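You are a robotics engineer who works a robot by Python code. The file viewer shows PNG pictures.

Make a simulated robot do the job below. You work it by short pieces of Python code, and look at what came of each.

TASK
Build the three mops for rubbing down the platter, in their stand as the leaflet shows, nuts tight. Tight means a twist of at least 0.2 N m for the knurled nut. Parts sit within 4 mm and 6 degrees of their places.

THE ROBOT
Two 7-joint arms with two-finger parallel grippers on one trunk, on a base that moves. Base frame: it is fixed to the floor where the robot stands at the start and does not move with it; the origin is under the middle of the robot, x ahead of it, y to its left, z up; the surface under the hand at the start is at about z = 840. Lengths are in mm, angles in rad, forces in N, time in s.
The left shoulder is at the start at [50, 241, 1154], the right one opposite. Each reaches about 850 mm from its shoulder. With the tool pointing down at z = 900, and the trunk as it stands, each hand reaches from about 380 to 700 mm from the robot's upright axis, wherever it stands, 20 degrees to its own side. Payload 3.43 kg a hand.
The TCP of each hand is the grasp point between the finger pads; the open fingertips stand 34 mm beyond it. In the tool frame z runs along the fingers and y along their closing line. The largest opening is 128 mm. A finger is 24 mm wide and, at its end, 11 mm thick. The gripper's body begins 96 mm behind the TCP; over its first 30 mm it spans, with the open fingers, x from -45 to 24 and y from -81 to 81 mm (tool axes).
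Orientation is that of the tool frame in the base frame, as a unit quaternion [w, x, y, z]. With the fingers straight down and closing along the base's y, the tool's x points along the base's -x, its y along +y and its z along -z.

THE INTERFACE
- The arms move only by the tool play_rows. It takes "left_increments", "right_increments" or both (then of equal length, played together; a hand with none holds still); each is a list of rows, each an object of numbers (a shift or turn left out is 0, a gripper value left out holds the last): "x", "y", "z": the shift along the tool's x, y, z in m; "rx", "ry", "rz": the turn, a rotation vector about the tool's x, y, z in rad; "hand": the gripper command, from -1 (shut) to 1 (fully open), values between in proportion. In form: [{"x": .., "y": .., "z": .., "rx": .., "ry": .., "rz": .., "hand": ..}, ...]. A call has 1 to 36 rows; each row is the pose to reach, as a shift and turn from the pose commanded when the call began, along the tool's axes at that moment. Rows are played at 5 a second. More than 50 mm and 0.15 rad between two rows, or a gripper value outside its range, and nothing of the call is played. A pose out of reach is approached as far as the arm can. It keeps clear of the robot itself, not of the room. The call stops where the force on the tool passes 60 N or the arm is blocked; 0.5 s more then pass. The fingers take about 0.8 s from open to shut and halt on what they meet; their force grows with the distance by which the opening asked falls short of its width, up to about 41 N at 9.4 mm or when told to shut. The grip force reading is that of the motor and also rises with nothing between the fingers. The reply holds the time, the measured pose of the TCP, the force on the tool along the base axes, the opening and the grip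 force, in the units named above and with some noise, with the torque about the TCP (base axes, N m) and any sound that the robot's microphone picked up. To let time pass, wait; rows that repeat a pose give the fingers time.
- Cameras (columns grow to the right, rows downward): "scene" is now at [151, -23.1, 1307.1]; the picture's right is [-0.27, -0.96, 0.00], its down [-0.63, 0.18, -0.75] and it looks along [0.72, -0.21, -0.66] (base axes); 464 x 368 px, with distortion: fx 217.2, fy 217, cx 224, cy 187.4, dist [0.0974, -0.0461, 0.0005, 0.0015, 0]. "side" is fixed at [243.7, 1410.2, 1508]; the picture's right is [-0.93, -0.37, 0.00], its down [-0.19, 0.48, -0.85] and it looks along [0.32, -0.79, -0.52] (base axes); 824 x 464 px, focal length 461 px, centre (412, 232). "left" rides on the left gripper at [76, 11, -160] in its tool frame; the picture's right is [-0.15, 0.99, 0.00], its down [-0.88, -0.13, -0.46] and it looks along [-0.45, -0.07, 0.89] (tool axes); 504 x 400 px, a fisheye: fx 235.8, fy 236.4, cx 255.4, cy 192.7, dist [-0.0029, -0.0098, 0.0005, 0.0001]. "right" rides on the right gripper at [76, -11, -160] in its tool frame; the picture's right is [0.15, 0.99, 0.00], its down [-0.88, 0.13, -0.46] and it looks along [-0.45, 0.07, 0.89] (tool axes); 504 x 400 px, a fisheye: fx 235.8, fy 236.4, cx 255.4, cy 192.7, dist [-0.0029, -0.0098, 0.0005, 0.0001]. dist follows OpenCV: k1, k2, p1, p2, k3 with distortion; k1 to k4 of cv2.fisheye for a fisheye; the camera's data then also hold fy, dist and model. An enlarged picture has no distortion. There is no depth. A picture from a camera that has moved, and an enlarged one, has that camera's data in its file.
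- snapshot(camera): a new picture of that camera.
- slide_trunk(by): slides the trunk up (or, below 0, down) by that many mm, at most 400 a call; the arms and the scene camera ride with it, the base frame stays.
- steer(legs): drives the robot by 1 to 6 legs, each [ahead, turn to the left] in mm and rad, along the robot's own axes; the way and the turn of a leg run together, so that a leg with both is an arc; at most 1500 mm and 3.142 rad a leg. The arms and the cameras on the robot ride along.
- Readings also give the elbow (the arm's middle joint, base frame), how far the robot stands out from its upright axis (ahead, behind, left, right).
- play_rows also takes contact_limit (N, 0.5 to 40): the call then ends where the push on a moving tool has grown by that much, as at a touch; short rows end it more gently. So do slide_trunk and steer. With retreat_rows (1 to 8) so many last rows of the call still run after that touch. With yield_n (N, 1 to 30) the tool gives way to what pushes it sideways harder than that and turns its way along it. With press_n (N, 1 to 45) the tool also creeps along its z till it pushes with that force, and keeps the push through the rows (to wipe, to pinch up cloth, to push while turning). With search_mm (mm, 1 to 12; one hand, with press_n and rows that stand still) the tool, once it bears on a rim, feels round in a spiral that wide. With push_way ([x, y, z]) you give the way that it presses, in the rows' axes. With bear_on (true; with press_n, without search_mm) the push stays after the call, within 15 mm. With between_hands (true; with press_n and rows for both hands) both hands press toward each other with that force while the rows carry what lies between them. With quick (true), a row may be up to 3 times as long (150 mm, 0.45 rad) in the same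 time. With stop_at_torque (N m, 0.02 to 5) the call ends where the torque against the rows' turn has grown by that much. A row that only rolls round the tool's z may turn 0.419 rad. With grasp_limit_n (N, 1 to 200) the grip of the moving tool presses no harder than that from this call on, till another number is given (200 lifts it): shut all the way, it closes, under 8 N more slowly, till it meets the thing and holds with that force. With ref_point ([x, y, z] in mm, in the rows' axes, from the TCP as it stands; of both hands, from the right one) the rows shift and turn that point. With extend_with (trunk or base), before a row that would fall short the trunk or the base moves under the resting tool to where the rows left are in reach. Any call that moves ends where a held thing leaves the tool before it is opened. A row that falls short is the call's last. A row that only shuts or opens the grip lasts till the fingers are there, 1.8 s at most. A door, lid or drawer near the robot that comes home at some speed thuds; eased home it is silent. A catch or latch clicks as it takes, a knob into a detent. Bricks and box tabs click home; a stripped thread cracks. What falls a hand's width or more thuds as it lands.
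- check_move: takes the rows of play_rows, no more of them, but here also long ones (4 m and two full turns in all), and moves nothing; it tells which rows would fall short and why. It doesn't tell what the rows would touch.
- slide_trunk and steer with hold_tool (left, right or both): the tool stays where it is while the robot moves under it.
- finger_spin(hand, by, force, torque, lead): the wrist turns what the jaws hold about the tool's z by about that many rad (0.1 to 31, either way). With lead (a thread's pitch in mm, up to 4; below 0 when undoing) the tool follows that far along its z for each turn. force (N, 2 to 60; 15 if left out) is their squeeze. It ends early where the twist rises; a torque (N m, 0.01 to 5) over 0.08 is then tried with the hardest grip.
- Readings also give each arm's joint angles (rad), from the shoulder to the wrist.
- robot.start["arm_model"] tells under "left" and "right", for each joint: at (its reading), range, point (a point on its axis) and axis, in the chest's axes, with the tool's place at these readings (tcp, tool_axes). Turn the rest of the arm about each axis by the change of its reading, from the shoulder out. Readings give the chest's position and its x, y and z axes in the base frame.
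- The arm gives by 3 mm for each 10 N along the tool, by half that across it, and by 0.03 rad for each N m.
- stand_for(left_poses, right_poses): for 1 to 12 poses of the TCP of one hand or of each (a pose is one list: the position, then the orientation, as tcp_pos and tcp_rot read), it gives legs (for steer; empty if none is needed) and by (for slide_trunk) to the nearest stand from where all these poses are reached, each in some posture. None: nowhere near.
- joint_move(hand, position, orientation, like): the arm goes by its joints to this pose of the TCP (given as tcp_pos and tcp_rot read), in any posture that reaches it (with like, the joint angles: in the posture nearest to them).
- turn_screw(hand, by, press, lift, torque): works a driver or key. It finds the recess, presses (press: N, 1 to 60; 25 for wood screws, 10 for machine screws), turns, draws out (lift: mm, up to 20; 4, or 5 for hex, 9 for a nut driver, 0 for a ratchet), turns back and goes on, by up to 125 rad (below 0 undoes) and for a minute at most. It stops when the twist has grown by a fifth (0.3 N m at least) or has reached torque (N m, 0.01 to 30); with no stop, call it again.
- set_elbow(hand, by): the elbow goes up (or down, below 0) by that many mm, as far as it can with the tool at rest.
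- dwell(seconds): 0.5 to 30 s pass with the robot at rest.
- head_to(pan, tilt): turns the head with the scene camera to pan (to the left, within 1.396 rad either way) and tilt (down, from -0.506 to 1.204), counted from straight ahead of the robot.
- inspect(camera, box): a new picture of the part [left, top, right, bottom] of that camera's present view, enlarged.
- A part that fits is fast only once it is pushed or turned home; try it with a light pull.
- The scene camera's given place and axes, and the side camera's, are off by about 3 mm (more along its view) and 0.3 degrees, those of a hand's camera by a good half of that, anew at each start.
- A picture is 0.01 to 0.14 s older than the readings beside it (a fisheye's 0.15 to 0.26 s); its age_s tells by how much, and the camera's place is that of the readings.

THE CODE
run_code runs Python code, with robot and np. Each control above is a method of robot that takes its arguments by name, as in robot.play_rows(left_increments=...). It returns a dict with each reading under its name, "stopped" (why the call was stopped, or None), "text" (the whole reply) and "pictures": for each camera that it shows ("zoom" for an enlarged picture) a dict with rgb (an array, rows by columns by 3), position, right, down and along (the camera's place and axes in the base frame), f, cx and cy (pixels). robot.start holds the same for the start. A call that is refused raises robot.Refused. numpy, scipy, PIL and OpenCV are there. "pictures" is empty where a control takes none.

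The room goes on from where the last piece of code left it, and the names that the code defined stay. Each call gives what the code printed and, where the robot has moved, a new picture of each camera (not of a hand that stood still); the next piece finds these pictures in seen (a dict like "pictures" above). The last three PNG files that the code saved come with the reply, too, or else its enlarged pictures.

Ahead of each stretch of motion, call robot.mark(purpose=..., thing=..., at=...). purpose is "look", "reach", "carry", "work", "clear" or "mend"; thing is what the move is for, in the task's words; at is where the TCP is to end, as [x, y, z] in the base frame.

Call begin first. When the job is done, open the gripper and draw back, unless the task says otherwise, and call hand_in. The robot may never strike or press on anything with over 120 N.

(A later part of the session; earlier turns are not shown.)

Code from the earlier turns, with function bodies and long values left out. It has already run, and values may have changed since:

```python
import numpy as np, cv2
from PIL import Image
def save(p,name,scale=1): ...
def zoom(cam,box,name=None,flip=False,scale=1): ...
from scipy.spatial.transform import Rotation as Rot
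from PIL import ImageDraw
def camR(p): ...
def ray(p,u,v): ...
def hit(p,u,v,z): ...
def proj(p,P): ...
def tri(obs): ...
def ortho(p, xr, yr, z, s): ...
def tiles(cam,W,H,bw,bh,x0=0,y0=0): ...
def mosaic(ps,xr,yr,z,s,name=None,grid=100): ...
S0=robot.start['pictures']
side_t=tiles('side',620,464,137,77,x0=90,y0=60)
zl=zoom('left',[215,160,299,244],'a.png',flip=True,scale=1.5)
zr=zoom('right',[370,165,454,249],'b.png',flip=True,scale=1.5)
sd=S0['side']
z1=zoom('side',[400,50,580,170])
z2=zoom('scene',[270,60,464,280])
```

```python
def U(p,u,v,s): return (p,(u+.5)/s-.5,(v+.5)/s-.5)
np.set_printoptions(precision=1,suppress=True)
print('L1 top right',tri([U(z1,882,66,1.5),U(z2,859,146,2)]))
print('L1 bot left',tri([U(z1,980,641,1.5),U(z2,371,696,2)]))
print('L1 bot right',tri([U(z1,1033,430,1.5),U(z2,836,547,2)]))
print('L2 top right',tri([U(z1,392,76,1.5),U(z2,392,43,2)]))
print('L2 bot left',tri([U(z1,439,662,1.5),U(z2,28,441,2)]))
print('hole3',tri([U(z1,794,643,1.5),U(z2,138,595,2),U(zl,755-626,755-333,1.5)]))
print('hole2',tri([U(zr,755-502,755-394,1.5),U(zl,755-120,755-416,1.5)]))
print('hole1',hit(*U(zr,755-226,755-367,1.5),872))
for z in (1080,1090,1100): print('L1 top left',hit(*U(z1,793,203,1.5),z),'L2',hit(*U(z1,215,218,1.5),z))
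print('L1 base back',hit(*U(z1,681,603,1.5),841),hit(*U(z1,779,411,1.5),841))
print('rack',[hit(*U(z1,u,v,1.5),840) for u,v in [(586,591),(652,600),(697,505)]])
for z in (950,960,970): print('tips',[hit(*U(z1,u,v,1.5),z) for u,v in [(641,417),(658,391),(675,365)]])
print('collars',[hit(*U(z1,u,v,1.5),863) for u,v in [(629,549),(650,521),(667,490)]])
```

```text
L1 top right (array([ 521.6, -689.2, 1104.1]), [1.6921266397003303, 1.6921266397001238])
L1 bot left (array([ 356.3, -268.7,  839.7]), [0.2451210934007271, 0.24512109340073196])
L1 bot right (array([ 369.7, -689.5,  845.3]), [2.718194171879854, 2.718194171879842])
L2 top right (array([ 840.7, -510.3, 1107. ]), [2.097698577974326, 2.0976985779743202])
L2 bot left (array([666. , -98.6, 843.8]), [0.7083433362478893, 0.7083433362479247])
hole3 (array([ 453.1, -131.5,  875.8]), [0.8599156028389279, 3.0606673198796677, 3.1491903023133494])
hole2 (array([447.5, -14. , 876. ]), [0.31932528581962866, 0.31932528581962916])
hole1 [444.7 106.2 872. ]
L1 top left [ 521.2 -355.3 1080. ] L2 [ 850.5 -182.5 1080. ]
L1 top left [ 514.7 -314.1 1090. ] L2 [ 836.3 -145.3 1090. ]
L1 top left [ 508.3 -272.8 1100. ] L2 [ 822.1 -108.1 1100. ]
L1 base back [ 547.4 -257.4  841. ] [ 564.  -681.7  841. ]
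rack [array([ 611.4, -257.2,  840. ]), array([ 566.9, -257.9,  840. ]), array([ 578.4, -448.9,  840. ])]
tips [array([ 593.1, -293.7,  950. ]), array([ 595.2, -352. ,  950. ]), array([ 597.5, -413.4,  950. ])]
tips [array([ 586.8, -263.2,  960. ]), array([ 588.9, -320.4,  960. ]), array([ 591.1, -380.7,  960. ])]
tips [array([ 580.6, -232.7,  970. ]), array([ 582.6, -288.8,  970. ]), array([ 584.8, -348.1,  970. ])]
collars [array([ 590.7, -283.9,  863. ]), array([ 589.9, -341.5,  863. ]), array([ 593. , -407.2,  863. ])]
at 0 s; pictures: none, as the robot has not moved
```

```python
from scipy.spatial.transform import Slerp
from scipy.optimize import least_squares
np.set_printoptions(precision=2,suppress=True,linewidth=160)
AM=robot.start['arm_model']
ST=dict(robot.start)
def upd(r):
    for k,v in r.items():
        if k not in('pictures',): ST[k]=v
    return r
def q2R(q): return Rot.from_quat([q[1],q[2],q[3],q[0]]).as_matrix()
def R2q(R):
    q=Rot.from_matrix(R).as_quat(); return [float(q[3]),float(q[0]),float(q[1]),float(q[2])]
def pose(h,r=None):
    r=r or ST
    return np.array(r[h+'_tcp_pos'],float),q2R(r[h+'_tcp_rot'])
def Rz(a): return Rot.from_euler('z',a,degrees=True).as_matrix()
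def Rdown(yaw):
    # yaw (deg) = direction of tool x (camera side) in the base frame
    c,s=np.cos(np.radians(yaw)),np.sin(np.radians(yaw))
    return np.array([[c,s,0],[s,-c,0],[0,0,-1.]])
def yaw_of(R): return np.degrees(np.arctan2(R[1,0],R[0,0]))
def fk(h,q):
    m=AM[h];R=np.eye(3);t=np.zeros(3);pts=[]
    for i in range(7):
        p=np.array(m['point'][i]);a=np.array(m['axis'][i]);a=a/np.linalg.norm(a)
        pts.append(R@p+t)
        Ri=Rot.from_rotvec(a*(q[i]-m['at'][i])).as_matrix()
        t=t+R@(p-Ri@p);R=R@Ri
    return R@np.array(m['tcp'])+t,R@np.array(m['tool_axes']).T,np.array(pts)
r=robot.snapshot(camera='right');print(r.keys());print(r['text'])
for h in('left','right'): print(fk(h,ST[h+'_joint angles'])[:2])
def rows_from(p0,R0,Ps,Rs,hands=None):
    rows=[]
    for i,(p,R) in enumerate(zip(Ps,Rs)):
        d=R0.T@(p-p0)/1000; rv=Rot.from_matrix(R0.T@R).as_rotvec()
        row=dict(x=float(d[0]),y=float(d[1]),z=float(d[2]),rx=float(rv[0]),ry=float(rv[1]),rz=float(rv[2]))
        if hands is not None and hands[i] is not None: row['hand']=float(hands[i])
        rows.append(row)
    return rows
p0,R0=pose('right')
Ps=[np.array([380,-360,1190.]),np.array([590,-300,1190.]),np.array([590,-290,1050.]),np.array([590,-290,940.]),np.array([593,-410,940.]),np.array([445,106,960.])]
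Rs=[Rdown(120),Rdown(0),Rdown(0),Rdown(0),Rdown(0),Rdown(0)]
print(robot.check_move(right_increments=rows_from(p0,R0,Ps,Rs))['text'])
```

```text
dict_keys(['stopped', 'text', 'taken', 'pictures'])
taken
(array([300.39, -52.72, -38.46]), array([[-1., -0., -0.],
       [-0.,  1., -0.],
       [ 0., -0., -1.]]))
(array([ 334.33, -383.43,  -36.62]), array([[-1.,  0.,  0.],
       [ 0.,  1.,  0.],
       [-0.,  0., -1.]]))
right hand would fall short: row 2, 3, 4, 5, 6 (row 2: joint 2, 6 at its end (1 is at the shoulder); short by 52.0 mm and 0.489 rad; another posture of the arm reaches the last pose; with extend_with the robot looks for a place from which the rows are in reach)
at 0 s; pictures: scene, side
```

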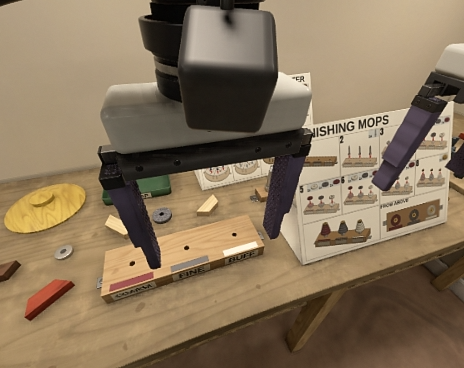

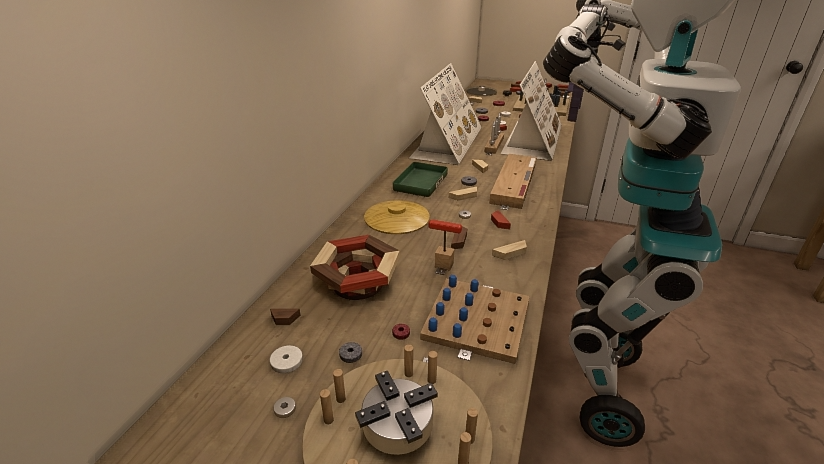

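```python
def chest(r=None):
    r=r or ST
    return np.array(r['chest position'],float),np.array(r['chest axes'],float).T
def rotaxis(a,t): return Rot.from_rotvec(np.array(a)*t).as_matrix()
LIM={h:np.array(AM[h]['range']) for h in AM}
AXN={h:[np.array(a)/np.linalg.norm(a) for a in AM[h]['axis']] for h in AM}
def rod(a,t):
    K=np.array([[0,-a[2],a[1]],[a[2],0,-a[0]],[-a[1],a[0],0]]);return np.eye(3)+np.sin(t)*K+(1-np.cos(t))*K@K
def fkj(h,q):
    m=AM[h];R=np.eye(3);t=np.zeros(3);pts=[];ax=[]
    for i in range(7):
        p=np.array(m['point'][i]);a=AXN[h][i]
        pts.append(R@p+t);ax.append(R@a)
        Ri=rod(a,q[i]-m['at'][i]);t=t+R@(p-Ri@p);R=R@Ri
    P=R@np.array(m['tcp'])+t;pts=np.array(pts);ax=np.array(ax)
    J=np.r_[np.cross(ax,P-pts).T,ax.T*300]
    return P,R@np.array(m['tool_axes']).T,pts,J
def ik(h,P,R,q0,it=60):
    q=np.array(q0,float)
    for i in range(it):
        p,Rc,pts,J=fkj(h,q)
        e=np.r_[P-p,300*Rot.from_matrix(R@Rc.T).as_rotvec()]
        if np.linalg.norm(e)<.05: break
        d=J.T@np.linalg.solve(J@J.T+25*np.eye(6),e);n=np.abs(d).max()
        q+=d*min(1,.3/n)
    return q,np.linalg.norm(e)
def family(h,P,R,q0,step=.12,n=70):
    q,e=ik(h,P,R,q0)
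    if e>1: return []
    out=[q]
    for sg in(1,-1):
        qq=q.copy();prev=None;o=[]
        for i in range(n):
            v=np.linalg.svd(fkj(h,qq)[3])[2][-1]
            if prev is None: v=v*sg*np.sign(v[np.abs(v).argmax()])
            elif v@prev<0: v=-v
            prev=v;qq,e=ik(h,P,R,qq+step*v,10)
            if e>1: break
            o.append(qq)
        out=out+o if sg==1 else o[::-1]+out
    return out
def wrap(q): return (np.array(q)+np.pi)%(2*np.pi)-np.pi
def margin(h,q): return np.minimum(q-LIM[h][:,0],LIM[h][:,1]-q)
# obstacles as point clouds
def quad(a,b,c,d,n=30,m=24):
    a,b,c,d=map(np.array,(a,b,c,d));s=np.linspace(0,1,n)[:,None,None];t=np.linspace(0,1,m)[None,:,None]
    return ((a*(1-s)+b*s)*(1-t)+(d*(1-s)+c*s)*t).reshape(-1,3)
L1=np.r_[quad([356,-268,840],[370,-689,840],[521,-689,1104],[508,-268,1104],45,32),
         quad([365,-295,845],[525,-295,845],[478,-295,1040],[477,-295,1040],14,16),quad([379,-665,845],[540,-665,845],[490,-665,1040],[489,-665,1040],14,16),quad([525,-295,845],[540,-665,845],[490,-665,1040],[478,-295,1040])]
L2=quad([666,-95,840],[686,-512,840],[840,-512,1106],[820,-95,1106],45,32)
OBS=np.r_[L1,L2]
def segd(O,a,b):
    t=np.clip((O-a)@(b-a)/((b-a)@(b-a)),0,1);return np.linalg.norm(O-(a+t[:,None]*(b-a)),axis=1).min()
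def boxd(Ot,lo,hi): return np.linalg.norm(np.maximum(0,np.maximum(np.array(lo)-Ot,Ot-np.array(hi))),axis=1).min()
def hand_clear(P,R,w=40,O=None):
    Ot=((OBS if O is None else O)-P)@R
    return min(boxd(Ot,[-14,-w/2-26,-96],[14,w/2+26,34]),boxd(Ot,[-45,-85,-170],[28,85,-96]),boxd(Ot,[30,-38,-215],[112,38,-140]),boxd(Ot,[-48,-48,-285],[48,48,-160]))
def arm_clear(h,q,C,RC,O=None):
    O=OBS if O is None else O
    pts=fkj(h,q)[2]@RC.T+C
    return min(segd(O,pts[1],pts[3])-60,segd(O,pts[3],pts[5])-55),pts[3]
def report(h,P,R,C,hd,q0=None,every=3):
    RC=Rz(hd);P=np.array(P,float);C=np.array(C,float)
    f=family(h,RC.T@(P-C),RC.T@R,ST[h+'_joint angles'] if q0 is None else q0)
    print(h,P,'yaw',round(yaw_of(R)),'hand clear',round(hand_clear(P,R)))
    seenq=[]
    for q in f:
        q=wrap(q)
        if margin(h,q).min()>0.05 and all(np.abs(q-s).max()>.3 for s in seenq):
            seenq.append(q);c,e=arm_clear(h,q,C,RC);print('   ',q,'m %.2f'%margin(h,q).min(),'clr %.0f'%c,e.round())
q0=[0.6,1.5,0.5,1.2,-1.0,1.5,0]
for C in([0,0,1153],[0,0,1225],[50,0,1225]):
    print('chest',C)
    for P in([593,-410,940],[590,-290,940],[445,106,960],[453,-131,960]): report('right',P,Rdown(0),C,0,q0)
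```

```text
chest [0, 0, 1153]
right [ 593. -410.  940.] yaw 0 hand clear 31
right [ 590. -290.  940.] yaw 0 hand clear 32
    [ 1.28 -0.33  0.87  1.09  2.13  1.94 -0.55] m 0.07 clr -9 [ 339. -155. 1079.]
    [ 1.94 -0.34  2.24  1.09  0.99  1.29 -0.55] m 0.06 clr 37 [ 332. -153. 1248.]
    [ 2.03  0.45 -2.47  1.09 -0.85  1.23  0.32] m 0.09 clr 38 [ 312. -365. 1264.]
    [ 1.9   0.55 -2.16  1.09 -1.13  1.36  0.4 ] m 0.41 clr 31 [ 312. -390. 1231.]
    [ 1.74  0.61 -1.82  1.09 -1.38  1.5   0.45] m 0.50 clr 22 [ 312. -403. 1193.]
    [ 1.56  0.62 -1.47  1.09 -1.62  1.65  0.46] m 0.36 clr 10 [ 313. -406. 1153.]
    [ 1.39  0.58 -1.13  1.09 -1.87  1.8   0.44] m 0.21 clr -2 [ 316. -397. 1114.]
    [ 1.25  0.5  -0.81  1.09 -2.13  1.94  0.37] m 0.07 clr -14 [ 319. -377. 1079.]
right [445. 106. 960.] yaw 0 hand clear 273
right [ 453. -131.  960.] yaw 0 hand clear 52
chest [0, 0, 1225]
right [ 593. -410.  940.] yaw 0 hand clear 31
    [ 1.08  0.14  0.43  0.86  2.81  1.9  -0.44] m 0.06 clr -10 [ 328. -292. 1096.]
    [ 1.15  0.03  0.72  0.86  2.48  1.84 -0.57] m 0.17 clr -5 [ 339. -262. 1113.]
    [ 1.25 -0.06  1.02  0.86  2.16  1.73 -0.67] m 0.27 clr 4 [ 348. -239. 1138.]
    [ 1.38 -0.11  1.34  0.86  1.85  1.61 -0.72] m 0.29 clr 15 [ 356. -226. 1171.]
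    [ 1.52 -0.12  1.66  0.86  1.55  1.47 -0.74] m 0.28 clr 27 [ 360. -223. 1207.]
    [ 1.65 -0.09  1.97  0.86  1.25  1.33 -0.72] m 0.31 clr 37 [ 360. -232. 1242.]
    [ 1.76 -0.02  2.28  0.86  0.93  1.21 -0.65] m 0.29 clr 42 [ 357. -250. 1272.]
    [ 1.82  0.6  -2.44  0.86 -0.91  1.2   0.04] m 0.13 clr 39 [ 309. -406. 1274.]
    [ 1.7   0.68 -2.1   0.86 -1.19  1.31  0.11] m 0.46 clr 34 [ 301. -423. 1248.]
    [ 1.56  0.72 -1.75  0.86 -1.46  1.42  0.14] m 0.59 clr 28 [ 296. -431. 1218.]
    [ 1.4   0.72 -1.39  0.86 -1.71  1.54  0.14] m 0.47 clr 20 [ 293. -431. 1188.]
    [ 1.26  0.68 -1.04  0.86 -1.97  1.66  0.1 ] m 0.35 clr 12 [ 293. -423. 1158.]
    [ 1.14  0.6  -0.7   0.86 -2.25  1.77  0.04] m 0.24 clr 4 [ 296. -406. 1130.]
    [ 1.07  0.49 -0.38  0.86 -2.55  1.85 -0.06] m 0.15 clr -3 [ 302. -381. 1108.]
right [ 590. -290.  940.] yaw 0 hand clear 32
    [ 1.04 -0.2   0.56  1.08  2.52  1.94 -0.4 ] m 0.07 clr -12 [ 322. -190. 1084.]
    [ 1.14 -0.32  0.85  1.08  2.22  1.82 -0.52] m 0.08 clr 0 [ 327. -158. 1112.]
    [ 1.8  -0.34  2.23  1.08  1.08  1.19 -0.57] m 0.06 clr 43 [ 343. -153. 1280.]
    [ 1.89  0.45 -2.47  1.08 -0.9   1.11  0.33] m 0.10 clr 44 [ 326. -364. 1299.]
    [ 1.76  0.55 -2.15  1.08 -1.18  1.24  0.41] m 0.41 clr 39 [ 320. -388. 1266.]
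    [ 1.6   0.61 -1.82  1.08 -1.44  1.39  0.45] m 0.62 clr 31 [ 316. -402. 1229.]
    [ 1.43  0.62 -1.47  1.08 -1.68  1.53  0.46] m 0.47 clr 21 [ 312. -404. 1190.]
    [ 1.26  0.58 -1.13  1.08 -1.93  1.68  0.42] m 0.33 clr 10 [ 309. -395. 1151.]
    [ 1.12  0.49 -0.8   1.08 -2.19  1.81  0.35] m 0.19 clr -1 [ 308. -375. 1116.]
    [ 1.02  0.37 -0.5   1.08 -2.49  1.93  0.23] m 0.08 clr -11 [ 308. -345. 1087.]
right [445. 106. 960.] yaw 0 hand clear 273
    [ 1.09 -0.25 -1.    1.2  -2.31  1.95  1.16] m 0.06 clr 142 [ 317. -148. 1097.]
    [ 1.26 -0.17 -1.25  1.2  -2.    1.79  1.27] m 0.22 clr 130 [ 340. -170. 1139.]
    [ 1.5  -0.13 -1.57  1.2  -1.64  1.55  1.33] m 0.27 clr 143 [ 354. -181. 1203.]
    [ 1.74 -0.17 -1.9   1.2  -1.28  1.31  1.3 ] m 0.23 clr 189 [ 349. -170. 1269.]
    [ 1.91 -0.25 -2.15  1.2  -0.97  1.13  1.21] m 0.15 clr 238 [ 333. -147. 1313.]
right [ 453. -131.  960.] yaw 0 hand clear 52
    [ 2.17  0.29 -2.48  1.76 -0.98  0.87  0.98] m 0.08 clr 119 [ 307. -317. 1382.]
    [ 1.96  0.47 -2.17  1.76 -1.28  1.12  1.12] m 0.40 clr 113 [ 317. -368. 1322.]
    [ 1.68  0.58 -1.8   1.76 -1.52  1.39  1.17] m 0.62 clr 100 [ 319. -395. 1249.]
    [ 1.43  0.6  -1.49  1.76 -1.68  1.6   1.16] m 0.41 clr 88 [ 316. -398. 1190.]
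    [ 1.19  0.55 -1.18  1.76 -1.86  1.81  1.12] m 0.20 clr 80 [ 308. -386. 1131.]
chest [50, 0, 1225]
right [ 593. -410.  940.] yaw 0 hand clear 31
    [ 1.05 -0.1   0.82  1.22  2.34  1.93 -0.76] m 0.08 clr -21 [ 376. -223. 1084.]
    [ 1.24 -0.22  1.18  1.22  1.99  1.74 -0.89] m 0.18 clr -2 [ 392. -190. 1133.]
    [ 1.42 -0.27  1.48  1.22  1.72  1.56 -0.94] m 0.13 clr 19 [ 401. -179. 1181.]
    [ 1.6  -0.25  1.79  1.22  1.47  1.38 -0.95] m 0.15 clr 37 [ 405. -182. 1231.]
    [ 1.81 -0.17  2.16  1.22  1.12  1.16 -0.88] m 0.23 clr 48 [ 402. -206. 1288.]
    [ 1.94 -0.05  2.43  1.22  0.82  1.01 -0.77] m 0.13 clr 51 [ 395. -238. 1323.]
    [ 1.95  0.77 -2.45  1.22 -1.06  1.13  0.2 ] m 0.11 clr 43 [ 320. -449. 1296.]
    [ 1.78  0.87 -2.12  1.22 -1.3   1.27  0.27] m 0.45 clr 37 [ 310. -467. 1260.]
    [ 1.58  0.92 -1.76  1.22 -1.5   1.41  0.29] m 0.60 clr 29 [ 303. -476. 1224.]
    [ 1.37  0.92 -1.4   1.22 -1.69  1.54  0.29] m 0.47 clr 20 [ 300. -476. 1188.]
    [ 1.17  0.87 -1.04  1.22 -1.89  1.68  0.26] m 0.33 clr 10 [ 299. -468. 1151.]
    [ 1.    0.78 -0.7   1.22 -2.11  1.82  0.19] m 0.19 clr -1 [ 302. -450. 1113.]
    [ 0.89  0.64 -0.39  1.22 -2.38  1.95  0.08] m 0.06 clr -13 [ 308. -420. 1080.]
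right [ 590. -290.  940.] yaw 0 hand clear 32
    [ 2.   -0.34  2.5   1.39  0.91  0.98 -0.64] m 0.06 clr 51 [ 376. -150. 1334.]
    [ 1.99  0.58 -2.46  1.39 -1.04  1.05  0.5 ] m 0.10 clr 48 [ 349. -401. 1318.]
    [ 1.83  0.7  -2.15  1.39 -1.29  1.21  0.58] m 0.41 clr 42 [ 343. -428. 1277.]
    [ 1.62  0.77 -1.82  1.39 -1.49  1.37  0.61] m 0.63 clr 33 [ 337. -442. 1233.]
    [ 1.41  0.78 -1.47  1.39 -1.68  1.54  0.61] m 0.47 clr 21 [ 332. -444. 1189.]
    [ 1.2   0.73 -1.13  1.39 -1.88  1.7   0.57] m 0.31 clr 7 [ 329. -435. 1144.]
    [ 1.01  0.64 -0.8   1.39 -2.1   1.86  0.5 ] m 0.15 clr -8 [ 326. -414. 1101.]
right [445. 106. 960.] yaw 0 hand clear 273
    [ 1.12 -0.17 -1.16  1.41 -2.13  1.93  1.38] m 0.07 clr 89 [ 375. -170. 1099.]
    [ 1.38 -0.1  -1.45  1.41 -1.78  1.68  1.49] m 0.30 clr 87 [ 401. -190. 1169.]
    [ 1.66 -0.11 -1.76  1.41 -1.46  1.39  1.5 ] m 0.29 clr 134 [ 405. -188. 1247.]
    [ 1.91 -0.2  -2.05  1.41 -1.11  1.12  1.42] m 0.20 clr 208 [ 386. -163. 1318.]
    [ 2.09 -0.31 -2.25  1.41 -0.8   0.95  1.28] m 0.09 clr 261 [ 359. -132. 1358.]
right [ 453. -131.  960.] yaw 0 hand clear 52
    [ 2.25  0.3  -2.5   1.97 -1.05  0.79  1.13] m 0.07 clr 119 [ 343. -323. 1400.]
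    [ 1.97  0.54 -2.14  1.97 -1.37  1.13  1.28] m 0.43 clr 108 [ 357. -387. 1321.]
    [ 1.66  0.65 -1.77  1.97 -1.56  1.41  1.31] m 0.54 clr 90 [ 358. -412. 1244.]
    [ 1.4   0.66 -1.46  1.97 -1.7   1.63  1.3 ] m 0.38 clr 75 [ 354. -415. 1182.]
    [ 1.14  0.6  -1.16  1.97 -1.85  1.84  1.26] m 0.17 clr 65 [ 345. -401. 1121.]
at 0 s; pictures: none, as the robot has not moved
```

```python
def smooth_path(p0,R0,wps,v=220.,w=0.6,blend=60.,acc=450.,hand=None,h0=None,maxrows=36):
    """wps: list of (P,R). corner-rounded polyline, trapezoid speed; returns Ps,Rs,hands"""
    P=[np.array(p0,float)]+[np.array(a[0],float) for a in wps];RR=[R0]+[a[1] for a in wps]
    ang=[np.linalg.norm(Rot.from_matrix(RR[i].T@RR[i+1]).as_rotvec()) for i in range(len(P)-1)]
    L=[max(np.hypot(np.linalg.norm(P[i+1]-P[i]),0),ang[i]*v/w,1e-3) for i in range(len(P)-1)]
    S=np.r_[0,np.cumsum(L)]
    rv=[np.zeros(3)]
    sl=Slerp(S,Rot.from_matrix(np.array(RR)))
    bl=blend if hasattr(blend,'__len__') else [blend]*len(P)
    def at(s):
        s=min(max(s,0),S[-1])
        for i in range(1,len(P)-1):
            b=min(bl[i-1],L[i-1]*(.5 if i>1 else .9),L[i]*(.5 if i<len(P)-2 else .9))
            if abs(s-S[i])<b:
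                t=(s-S[i]+b)/(2*b);a=P[i]+(P[i-1]-P[i])*b/L[i-1];c=P[i]+(P[i+1]-P[i])*b/L[i]
                return (1-t)**2*a+2*t*(1-t)*P[i]+t*t*c,sl(s).as_matrix()
        return np.array([np.interp(s,S,np.array(P)[:,k]) for k in range(3)]),sl(s).as_matrix()
    tot=S[-1];vv=min(v,np.sqrt(acc*tot));T=tot/vv+vv/acc
    n=max(2,int(np.ceil(T/.2)));ts=np.arange(1,n+1)/n*T;ta=vv/acc
    ss=np.where(ts<ta,.5*acc*ts**2,np.where(ts>T-ta,tot-.5*acc*(T-ts)**2,vv*(ts-ta/2)))
    o=[at(s) for s in ss]
    hands=None
    if hand is not None: hands=[hand]*n
    return [a[0] for a in o],[a[1] for a in o],hands
def hcmd(w): return w/64.-1
def pad(rows,n): return rows+[dict(rows[-1])]*(n-len(rows))
def brief(r,hs=('left','right')):
    print('t',r.get('time_s'),'stopped:',r['stopped'])
    for h in hs:
        if h+'_tcp_pos' in r:
            p,R=pose(h,r);print(' ',h,p,'yaw %.1f'%yaw_of(R),'z-axis',(R[:,2]*57.3).round(2)[:2],'w',r[h+'_gripper_width'],'gf',r[h+'_grip_force'],'F',r[h+'_ft_force'],'T',r[h+'_wrist_torque'],'\n     q',r[h+'_joint angles'],'elb',r[h+'_elbow'])
    print('  base',r.get('robot x, y, heading'),'chest',r.get('chest position'),'out',r.get('stands out'))
# simulate the right arm's joint move (trunk +68)
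C=np.array([0,0,1221.])
Pt=np.array([490,-140,1130.])
report('right',Pt,Rdown(0),C,0,[1.9,.4,-2,1.5,-1.2,1.3,1])
qa=np.array(ST['right_joint angles']);qb,e=ik('right',Pt-C,Rdown(0),[2.0,.4,-2,1.5,-1.3,1.6,1]);print(qb,e)
for t in np.linspace(0,1,11):
    p,R,pts,_=fkj('right',qa+(qb-qa)*t);print((p+C).round(),R[:,2],round(yaw_of(R)),round(hand_clear(p+C,R,128)),(pts[3]+C).round())
p0,R0=pose('left')
Ps,Rs,_=smooth_path(p0,R0,[([400,200,1090],Rdown(180)),([480,400,1020],Rdown(180))])
print(len(Ps),robot.check_move(left_increments=rows_from(p0,R0,Ps,Rs))['text'])
```

```text
right [ 490. -140. 1130.] yaw 0 hand clear 82
    [ 2.47  0.25 -2.49  1.5  -0.59  1.24  0.64] m 0.07 clr 237 [ 252. -305. 1448.]
    [ 2.27  0.42 -2.15  1.5  -0.91  1.42  0.84] m 0.42 clr 233 [ 279. -351. 1400.]
    [ 2.07  0.5  -1.84  1.5  -1.13  1.59  0.94] m 0.42 clr 220 [ 299. -372. 1352.]
    [ 1.85  0.52 -1.52  1.5  -1.33  1.78  1.01] m 0.23 clr 197 [ 318. -378. 1300.]
[ 2.07  0.5  -1.84  1.5  -1.13  1.59  0.94] 0.0003082239636247806
[ 334. -383. 1184.] [ 0.  0. -1.] 180 162 [  79. -524. 1345.]
[ 335. -404. 1165.] [ 0.04  0.17 -0.99] 153 125 [  59. -541. 1302.]
[ 345. -405. 1141.] [ 0.06  0.33 -0.94] 131 87 [  59. -550. 1256.]
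[ 364. -385. 1117.] [ 0.06  0.46 -0.88] 113 46 [  77. -551. 1215.]
[ 388. -348. 1100.] [ 0.02  0.56 -0.83] 94 9 [ 111. -544. 1185.]
[ 413. -299. 1093.] [-0.04  0.61 -0.79] 74 0 [ 155. -529. 1171.]
[ 432. -245. 1093.] [-0.11  0.6  -0.79] 58 0 [ 203. -507. 1176.]
[ 446. -196. 1097.] [-0.16  0.52 -0.84] 46 0 [ 248. -480. 1200.]
[ 457. -158. 1103.] [-0.16  0.39 -0.9 ] 35 19 [ 281. -447. 1241.]
[ 470. -138. 1112.] [-0.11  0.21 -0.97] 20 43 [ 300. -411. 1294.]
[ 490. -140. 1130.] [ 0.  0. -1.] 0 38 [ 299. -372. 1352.]
14 every row is in reach
at 0 s; pictures: scene, side
```

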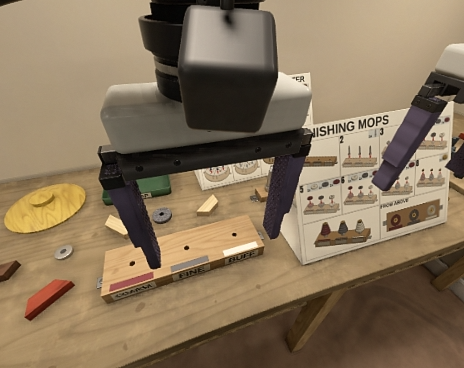

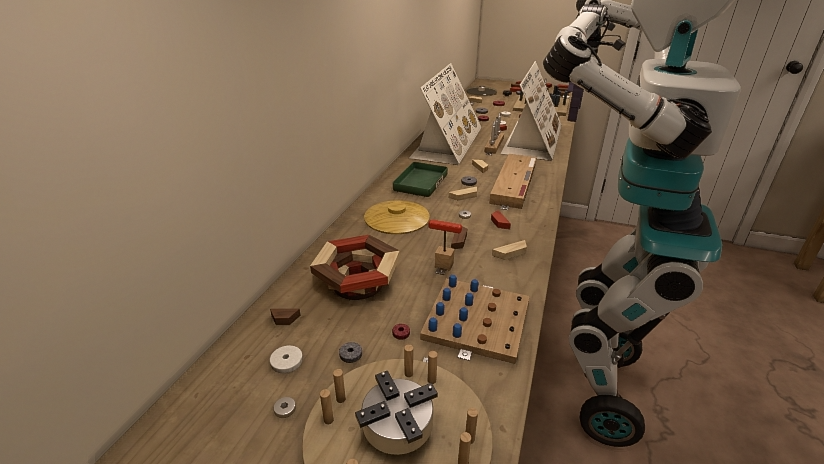

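```python
res=[]
for Pt in([360,-100,1130],[380,-60,1130],[400,-40,1150],[400,-60,1180],[350,-120,1170],[420,-20,1130]):
  for yw in (0,60,120):
    for seed in ([2.0,.4,-2,1.5,-1.3,1.6,1],[1.7,.5,-1.6,1.8,-1.4,1.8,1]):
        qb,e=ik('right',np.array(Pt)-C,Rdown(yw),seed)
        if e>1 or margin('right',qb).min()<.1: continue
        cl=[];zz=[]
        for t in np.linspace(0,1,21):
            p,R,pts,_=fkj('right',qa+(qb-qa)*t);cl.append(hand_clear(p+C,R,128));zz.append(p[2]+C[2])
        print(Pt,yw,qb,'clr %.0f'%min(cl),'zmin %.0f'%min(zz))
```

```text
[360, -100, 1130] 0 [ 2.18  0.56 -1.77  1.97 -1.04  1.51  1.35] clr 34 zmin 1124
[360, -100, 1130] 0 [ 1.87  0.56 -1.41  1.97 -1.21  1.76  1.46] clr 27 zmin 1110
[360, -100, 1130] 60 [ 2.11  0.57 -1.68  1.97 -1.09  1.57  0.33] clr 50 zmin 1121
[360, -100, 1130] 60 [ 1.81  0.55 -1.35  1.97 -1.24  1.81  0.43] clr 35 zmin 1108
[360, -100, 1130] 120 [ 2.04  0.57 -1.6   1.97 -1.12  1.62 -0.69] clr 82 zmin 1118
[360, -100, 1130] 120 [ 1.75  0.54 -1.28  1.97 -1.27  1.86 -0.6 ] clr 68 zmin 1105
[380, -60, 1130] 0 [ 2.14  0.42 -1.75  1.83 -1.05  1.5   1.35] clr 21 zmin 1121
[380, -60, 1130] 0 [ 1.86  0.42 -1.43  1.83 -1.24  1.75  1.46] clr 11 zmin 1105
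[380, -60, 1130] 60 [ 2.07  0.43 -1.67  1.83 -1.1   1.56  0.33] clr 38 zmin 1118
[380, -60, 1130] 60 [ 1.8   0.41 -1.36  1.83 -1.28  1.8   0.43] clr 19 zmin 1102
[380, -60, 1130] 120 [ 2.    0.43 -1.59  1.83 -1.15  1.62 -0.69] clr 68 zmin 1114
[380, -60, 1130] 120 [ 1.75  0.4  -1.3   1.83 -1.31  1.85 -0.61] clr 53 zmin 1098
[400, -40, 1150] 0 [ 2.15  0.34 -1.73  1.68 -1.03  1.55  1.3 ] clr 13 zmin 1124
[400, -40, 1150] 0 [ 1.89  0.34 -1.42  1.68 -1.24  1.78  1.41] clr 1 zmin 1109
[400, -40, 1150] 60 [ 2.08  0.34 -1.65  1.68 -1.09  1.61  0.28] clr 31 zmin 1120
[400, -40, 1150] 60 [ 1.83  0.33 -1.35  1.68 -1.28  1.83  0.38] clr 10 zmin 1106
[400, -40, 1150] 120 [ 2.01  0.35 -1.57  1.68 -1.14  1.67 -0.73] clr 61 zmin 1117
[400, -40, 1150] 120 [ 1.78  0.32 -1.29  1.68 -1.32  1.88 -0.66] clr 44 zmin 1102
[400, -60, 1180] 0 [ 2.2   0.38 -1.72  1.67 -0.99  1.62  1.25] clr 22 zmin 1133
[400, -60, 1180] 0 [ 1.93  0.38 -1.39  1.67 -1.19  1.84  1.37] clr 9 zmin 1122
[400, -60, 1180] 60 [ 2.13  0.39 -1.63  1.67 -1.04  1.67  0.24] clr 37 zmin 1130
[400, -60, 1180] 60 [ 1.88  0.37 -1.32  1.67 -1.23  1.89  0.34] clr 19 zmin 1119
[400, -60, 1180] 120 [ 2.06  0.39 -1.54  1.67 -1.1   1.73 -0.77] clr 68 zmin 1128
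[350, -120, 1170] 0 [ 2.26  0.62 -1.73  1.96 -0.96  1.6   1.3 ] clr 49 zmin 1140
[350, -120, 1170] 0 [ 1.94  0.61 -1.36  1.96 -1.12  1.83  1.44] clr 46 zmin 1131
[350, -120, 1170] 60 [ 2.18  0.63 -1.64  1.96 -1.    1.65  0.29] clr 65 zmin 1138
[350, -120, 1170] 60 [ 1.88  0.6  -1.29  1.96 -1.14  1.88  0.42] clr 51 zmin 1129
[350, -120, 1170] 120 [ 2.11  0.63 -1.55  1.96 -1.04  1.71 -0.72] clr 95 zmin 1136
[420, -20, 1130] 0 [ 2.09  0.26 -1.75  1.6  -1.07  1.53  1.28] clr 0 zmin 1112
[420, -20, 1130] 0 [ 1.85  0.27 -1.45  1.6  -1.3   1.75  1.37] clr 0 zmin 1095
[420, -20, 1130] 60 [ 2.02  0.27 -1.67  1.6  -1.13  1.59  0.26] clr 17 zmin 1108
[420, -20, 1130] 60 [ 1.8   0.26 -1.39  1.6  -1.34  1.8   0.33] clr 0 zmin 1091
[420, -20, 1130] 120 [ 1.97  0.27 -1.6   1.59 -1.19  1.64 -0.76] clr 46 zmin 1104
[420, -20, 1130] 120 [ 1.76  0.25 -1.34  1.59 -1.38  1.84 -0.7 ] clr 28 zmin 1088
at 0 s; pictures: none, as the robot has not moved
```

```python
def move(h,wps,hand=None,v=220.,w=0.6,blend=60.,acc=450.,check=True,hold=0,show=True,hand_from=0,**kw):
    p0,R0=pose(h)
    Ps,Rs,_=smooth_path(p0,R0,wps,v,w,blend,acc)
    hands=None
    if hand is not None: hands=[(hcmd(hand) if i>=hand_from else None) for i in range(len(Ps))]
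    rows=rows_from(p0,R0,Ps,Rs,hands)
    rows=pad(rows,len(rows)+hold)
    if check:
        t=robot.check_move(**{h+'_increments':rows})['text']
        if 'every row is in reach' not in t: raise RuntimeError(t)
    r=upd(robot.play_rows(**{h+'_increments':rows},**kw))
    if show: brief(r,[h])
    return r
robot.mark(purpose='reach',thing='spindle',at=[590,-290,940])
r=upd(robot.slide_trunk(by=68));brief(r)
robot.mark(purpose='reach',thing='washer',at=[480,390,1050])
r=move('left',[([400,200,1120],Rdown(180)),([480,390,1050],Rdown(180))],hand=64)
LP1=r['pictures']
robot.mark(purpose='reach',thing='spindle',at=[590,-290,940])
r=upd(robot.joint_move(hand='right',position=[360,-100,1130],orientation=R2q(Rdown(120)),like=[2.04,0.57,-1.6,1.97,-1.12,1.62,-0.69]));brief(r)
```

```text
t 1.4 stopped: None
  left [ 300.6  -51.9 1182.8] yaw 180.0 z-axis [-0.11  0.  ] w 128.0 gf 0.0 F [-0.6, -0.2, -1.0] T [-0.02, -0.01, -0.02] 
     q [2.023, 0.065, -1.356, 1.696, -1.086, 1.733, -1.419] elb [324.3, 242.8, 1361.9]
  right [ 334.5 -383.3 1184.3] yaw 179.9 z-axis [-0.11  0.  ] w 128.3 gf 0.1 F [-0.2, -0.4, -0.1] T [-0.03, 0.01, 0.01] 
     q [-0.094, 1.96, 0.531, 1.951, -1.04, 1.789, -2.576] elb [79.4, -522.5, 1347.3]
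  base [-4.2, -3.2, 0.001] chest [-0.3, -0.4, 1221.1] out [392.0, 280.0, 300.0, 596.0]
t 4.8 stopped: None
  left [ 479.4  389.9 1049.1] yaw 180.0 z-axis [-0.11 -0.23] w 64.5 gf 0.1 F [-0.7, 0.4, 0.9] T [0.02, 0.0, -0.01] 
     q [1.724, 1.101, -1.578, 1.573, -1.497, 1.7, -2.663] elb [208.1, 508.0, 1247.0]
  base [-4.2, -3.2, 0.001] chest [-0.5, -0.3, 1220.8] out [525.0, 280.0, 568.0, 595.0]
t 9.3 stopped: None
  left [ 479.8  387.7 1050.6] yaw 180.0 z-axis [ 0.   -0.11] w 64.5 gf 0.0 F [0.1, 0.4, 0.1] T [0.02, 0.0, 0.01] 
     q [1.717, 1.101, -1.567, 1.576, -1.503, 1.702, -2.662] elb [206.8, 511.1, 1243.7]
  right [ 360.2 -100.2 1129.3] yaw 120.0 z-axis [0.11 0.2 ] w 128.3 gf 0.1 F [0.1, -0.1, -0.1] T [0.01, -0.01, 0.03] 
     q [1.99, 0.572, -1.55, 1.974, -1.152, 1.656, -0.672] elb [298.9, -391.2, 1333.7]
  base [-4.2, -3.2, 0.001] chest [-0.5, -0.4, 1221.3] out [525.0, 280.0, 568.0, 449.0]
at 9 s; pictures: scene, right, left, side
```

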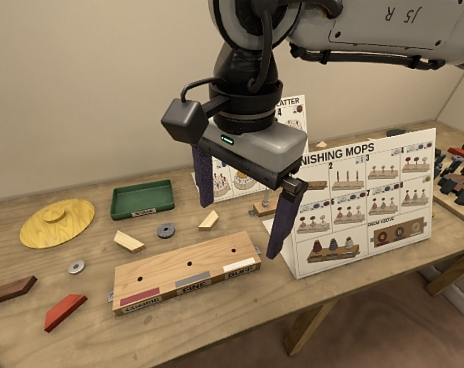

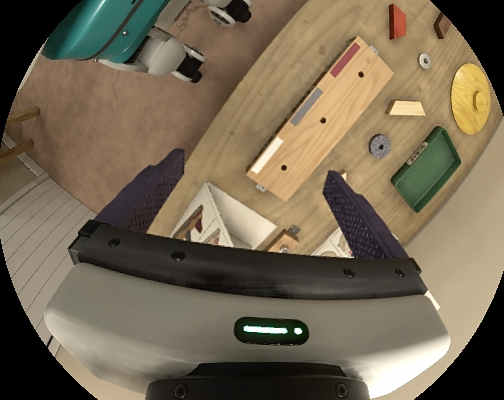

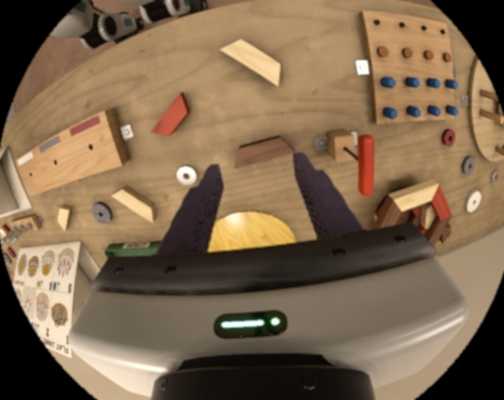

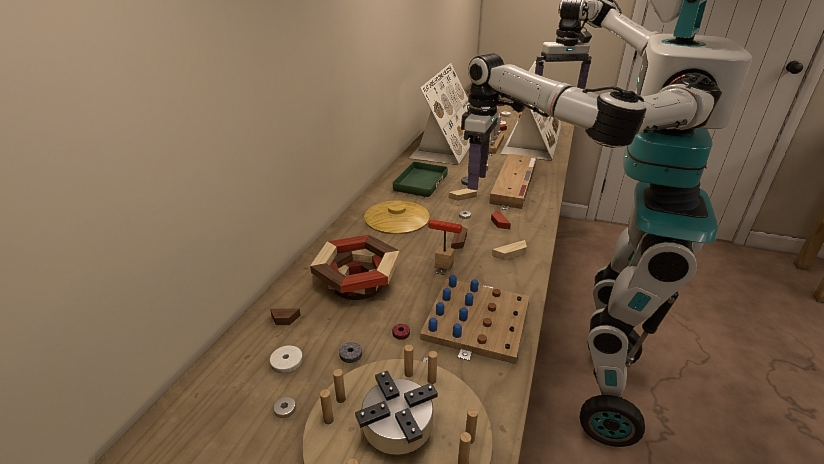

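```python
zoom('scene',[360,135,437,197],'a.png',scale=2.4)
zoom('scene',[360,180,437,250],'b.png',scale=2.4)
zoom('scene',[295,205,372,275],'c.png',scale=2.4)
```

```text
at 9 s; pictures: a.png, b.png, c.png
```

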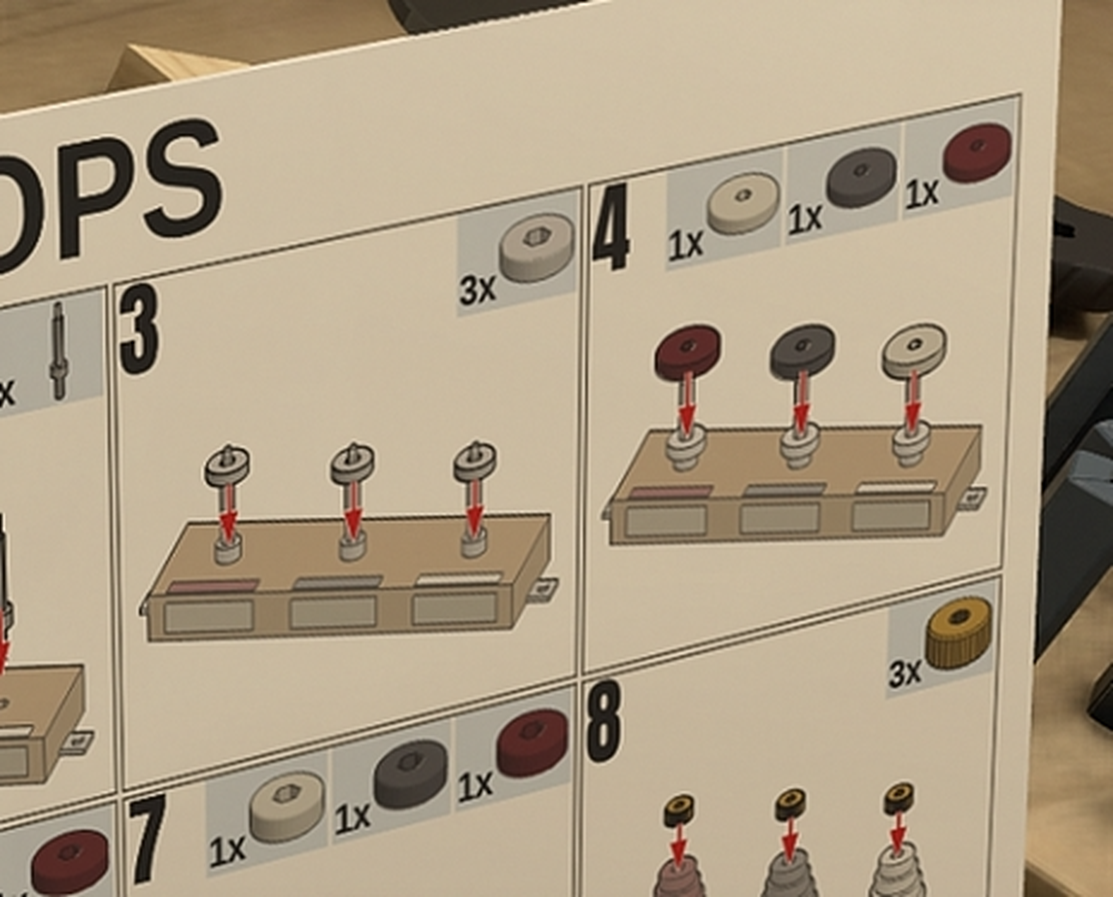

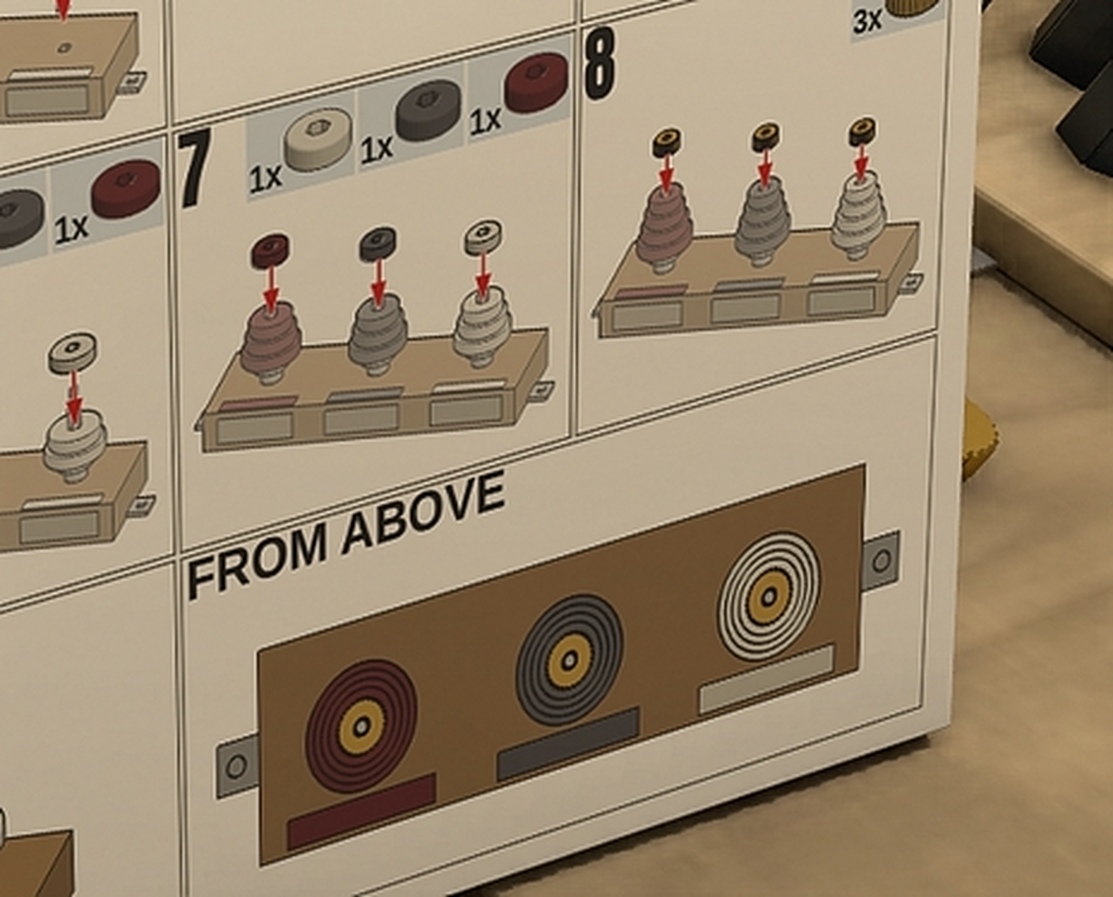

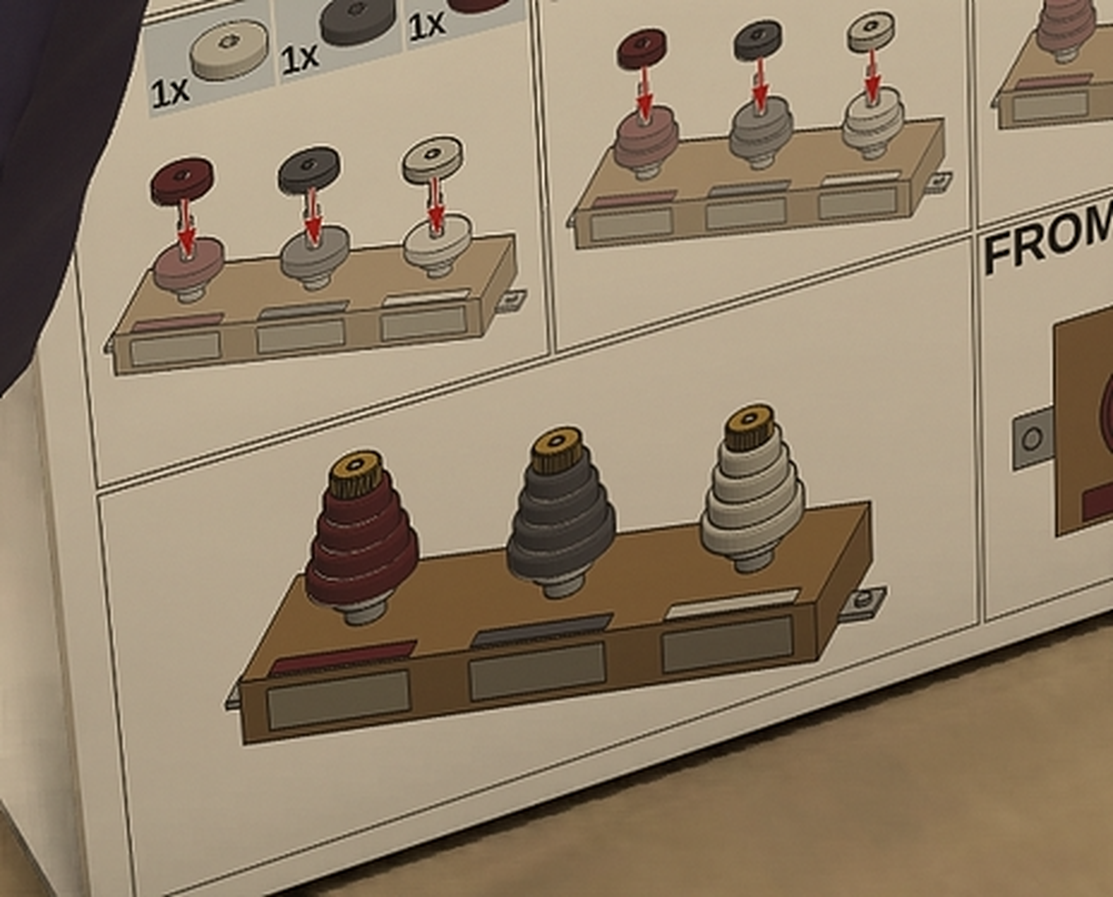

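```python
from scipy.ndimage import map_coordinates, gaussian_filter
from scipy.optimize import minimize
def snap(cam): return robot.snapshot(camera=cam)['pictures'][cam]
def look(cam,P,half=None,base=None):
    b=base or snap(cam)
    u,v=proj(b,P)[0];H,W=b['rgb'].shape[:2]
    if half is None: hw=W/12.
    else: hw=max(W/12.,half*b['f']/np.linalg.norm(np.array(P)-b['position']))
    hh=hw if cam in('left','right') else hw*H/W
    hh=min(hh,H/2-1)
    u=np.clip(u,hw,W-hw);v=np.clip(v,hh,H-hh)
    return zoom(cam,[int(round(u-hw)),int(round(v-hh)),int(round(u+hw)),int(round(v+hh))])
def samp(p,P,sig=0.7):
    key='_g%.1f'%sig
    if key not in p: p[key]=gaussian_filter(p['rgb'].astype(np.float32),(sig,sig,0))
    uv=proj(p,P.reshape(-1,3));g=p[key]
    return np.stack([map_coordinates(g[...,k],[uv[:,1],uv[:,0]],order=1,mode='nearest') for k in range(3)],-1).reshape(P.shape[:-1]+(3,))
def hexpts(c,af,th,n=7,ext=.75):
    # th: direction (deg) of a flat's normal
    a=np.radians(th+60*np.arange(6));N=np.c_[np.cos(a),np.sin(a),0*a];T=np.c_[-np.sin(a),np.cos(a),0*a]
    t=np.linspace(-ext,ext,n)*af/2/np.sqrt(3)
    P=np.array(c)+N[:,None]*af/2+T[:,None]*t[None,:,None]
    return P.reshape(-1,3),np.repeat(N,n,0)
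def circpts(c,d,n=72,a0=0,a1=360):
    a=np.radians(np.linspace(a0,a1,n,endpoint=False));N=np.c_[np.cos(a),np.sin(a),0*a]
    return np.array(c)+N*d/2,N
def escore(p,P,N,dl,mode='abs'):
    a=samp(p,np.stack([P+N*dl,P-N*dl]));d=a[0]-a[1]
    if mode=='dark': return np.mean(np.tanh(d.mean(-1)/80))
    return np.mean(np.tanh(np.linalg.norm(d,axis=-1)/120))
def fit_hex(p,c,af=11,rng=4,th=None,fix_af=False,mode='dark',dl=.35):
    c=np.array(c,float);best=[]
    ths=np.arange(-30,30,10) if th is None else [th]
    for dx in np.arange(-rng,rng+.1,.8):
        for dy in np.arange(-rng,rng+.1,.8):
            for t in ths:
                best.append((escore(p,*hexpts(c+[dx,dy,0],af,t,3),.8,mode),dx,dy,t))
    _,dx,dy,t=max(best);x=np.array([dx,dy,af,t/10])
    for d in (.7,dl):
        f=lambda x:-escore(p,*hexpts(c+[x[0],x[1],0],af if fix_af else x[2],x[3]*10),d,mode)
        o=minimize(f,x,method='Nelder-Mead',options=dict(initial_simplex=np.r_[[x],x+np.eye(4)*.3],xatol=.005,fatol=1e-5));x=o.x
    return dict(c=c+[x[0],x[1],0],af=af if fix_af else x[2],th=(x[3]*10+30)%60-30,s=-o.fun)
def view(p,c,half,shapes=(),size=420):
    s=size/(2*half);a,m=ortho(p,(c[0]-half,c[0]+half+1e-6),(c[1]-half,c[1]+half+1e-6),c[2],s)
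    im=Image.fromarray(a);d=ImageDraw.Draw(im)
    for P in shapes:
        for q in P:
            q=hit(p,*proj(p,q)[0],c[2]) if abs(q[2]-c[2])>1e-6 else q
            u,v=(c[1]+half-q[1])*s-.5,(c[0]+half-q[0])*s-.5;d.ellipse([u-1,v-1,u+1,v+1],fill=(0,255,0))
    return im
def sheet(ims,name,cols=3):
    ims=[Image.fromarray(i) if isinstance(i,np.ndarray) else i for i in ims]
    w=max(i.width for i in ims);h=max(i.height for i in ims);n=len(ims);cols=min(cols,n)
    S=Image.new('RGB',(w*cols,h*((n+cols-1)//cols)))
    for k,i in enumerate(ims): S.paste(i,(w*(k%cols),h*(k//cols)))
    S.save(name)
H0=[[443,106,875],[447.5,-14,875],[452,-133,875]]
ims=[];HOBS=[[],[],[]]
for cam in('right','scene','left'):
    b=snap(cam)
    for i,c in enumerate(H0):
        z=look(cam,c,base=b);f=fit_hex(z,c,12,6);print(cam,i,f,z['f'])
        HOBS[i].append((z,*proj(z,f['c'])[0]))
        ims.append(view(z,f['c'],15,[hexpts(f['c'],f['af'],f['th'])[0]],300))
sheet(ims,'a.png')
for o in HOBS: print(tri(o))
```

```text
right 0 {'c': array([446.67, 100.03, 875.  ]), 'af': np.float64(10.93171645973672), 'th': np.float64(-28.0164256810834), 's': np.float64(0.7311995625495911)} 758.4
right 1 {'c': array([451.33, -15.11, 875.  ]), 'af': np.float64(10.981967022964634), 'th': np.float64(-27.41733609601365), 's': np.float64(0.7853208184242249)} 1129.5
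right 2 {'c': array([ 455.82, -130.39,  875.  ]), 'af': np.float64(10.963768298071704), 'th': np.float64(-27.482125544173478), 's': np.float64(0.7734501361846924)} 1343.0
scene 0 {'c': array([443.71,  96.09, 875.  ]), 'af': np.float64(10.974660772853593), 'th': np.float64(-26.692771761742637), 's': np.float64(0.7492460012435913)} 1350.0
scene 1 {'c': array([448.47, -19.53, 875.  ]), 'af': np.float64(10.939840152654828), 'th': np.float64(-27.745968310161288), 's': np.float64(0.7690377235412598)} 1325.1
scene 2 {'c': array([ 453.01, -135.16,  875.  ]), 'af': np.float64(10.94084534040968), 'th': np.float64(-27.93585534087366), 's': np.float64(0.7192785739898682)} 1299.8
left 0 {'c': array([442.79, 101.43, 875.  ]), 'af': np.float64(10.436115033856803), 'th': np.float64(-27.39168820940563), 's': np.float64(0.5635854601860046)} 680.1
left 1 {'c': array([447.57, -12.95, 875.  ]), 'af': np.float64(10.191921175732332), 'th': np.float64(-28.294004620601434), 's': np.float64(0.4478047788143158)} 484.2
left 2 {'c': array([ 451.9 , -127.72,  875.  ]), 'af': np.float64(8.886295812862016), 'th': np.float64(-12.029802357044023), 's': np.float64(0.15951445698738098)} 216.0
(array([444.98,  98.7 , 873.23]), [2.67788195282335, 2.1057568170125722, 2.103836632646718])
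(array([449.86, -17.06, 872.77]), [2.9179799249851994, 2.43619085326358, 2.0996876826835966])
(array([ 454.39, -133.09,  872.54]), [3.119928709787618, 2.542689281039213, 2.1903018296994885])
at 9 s; pictures: a.png
```

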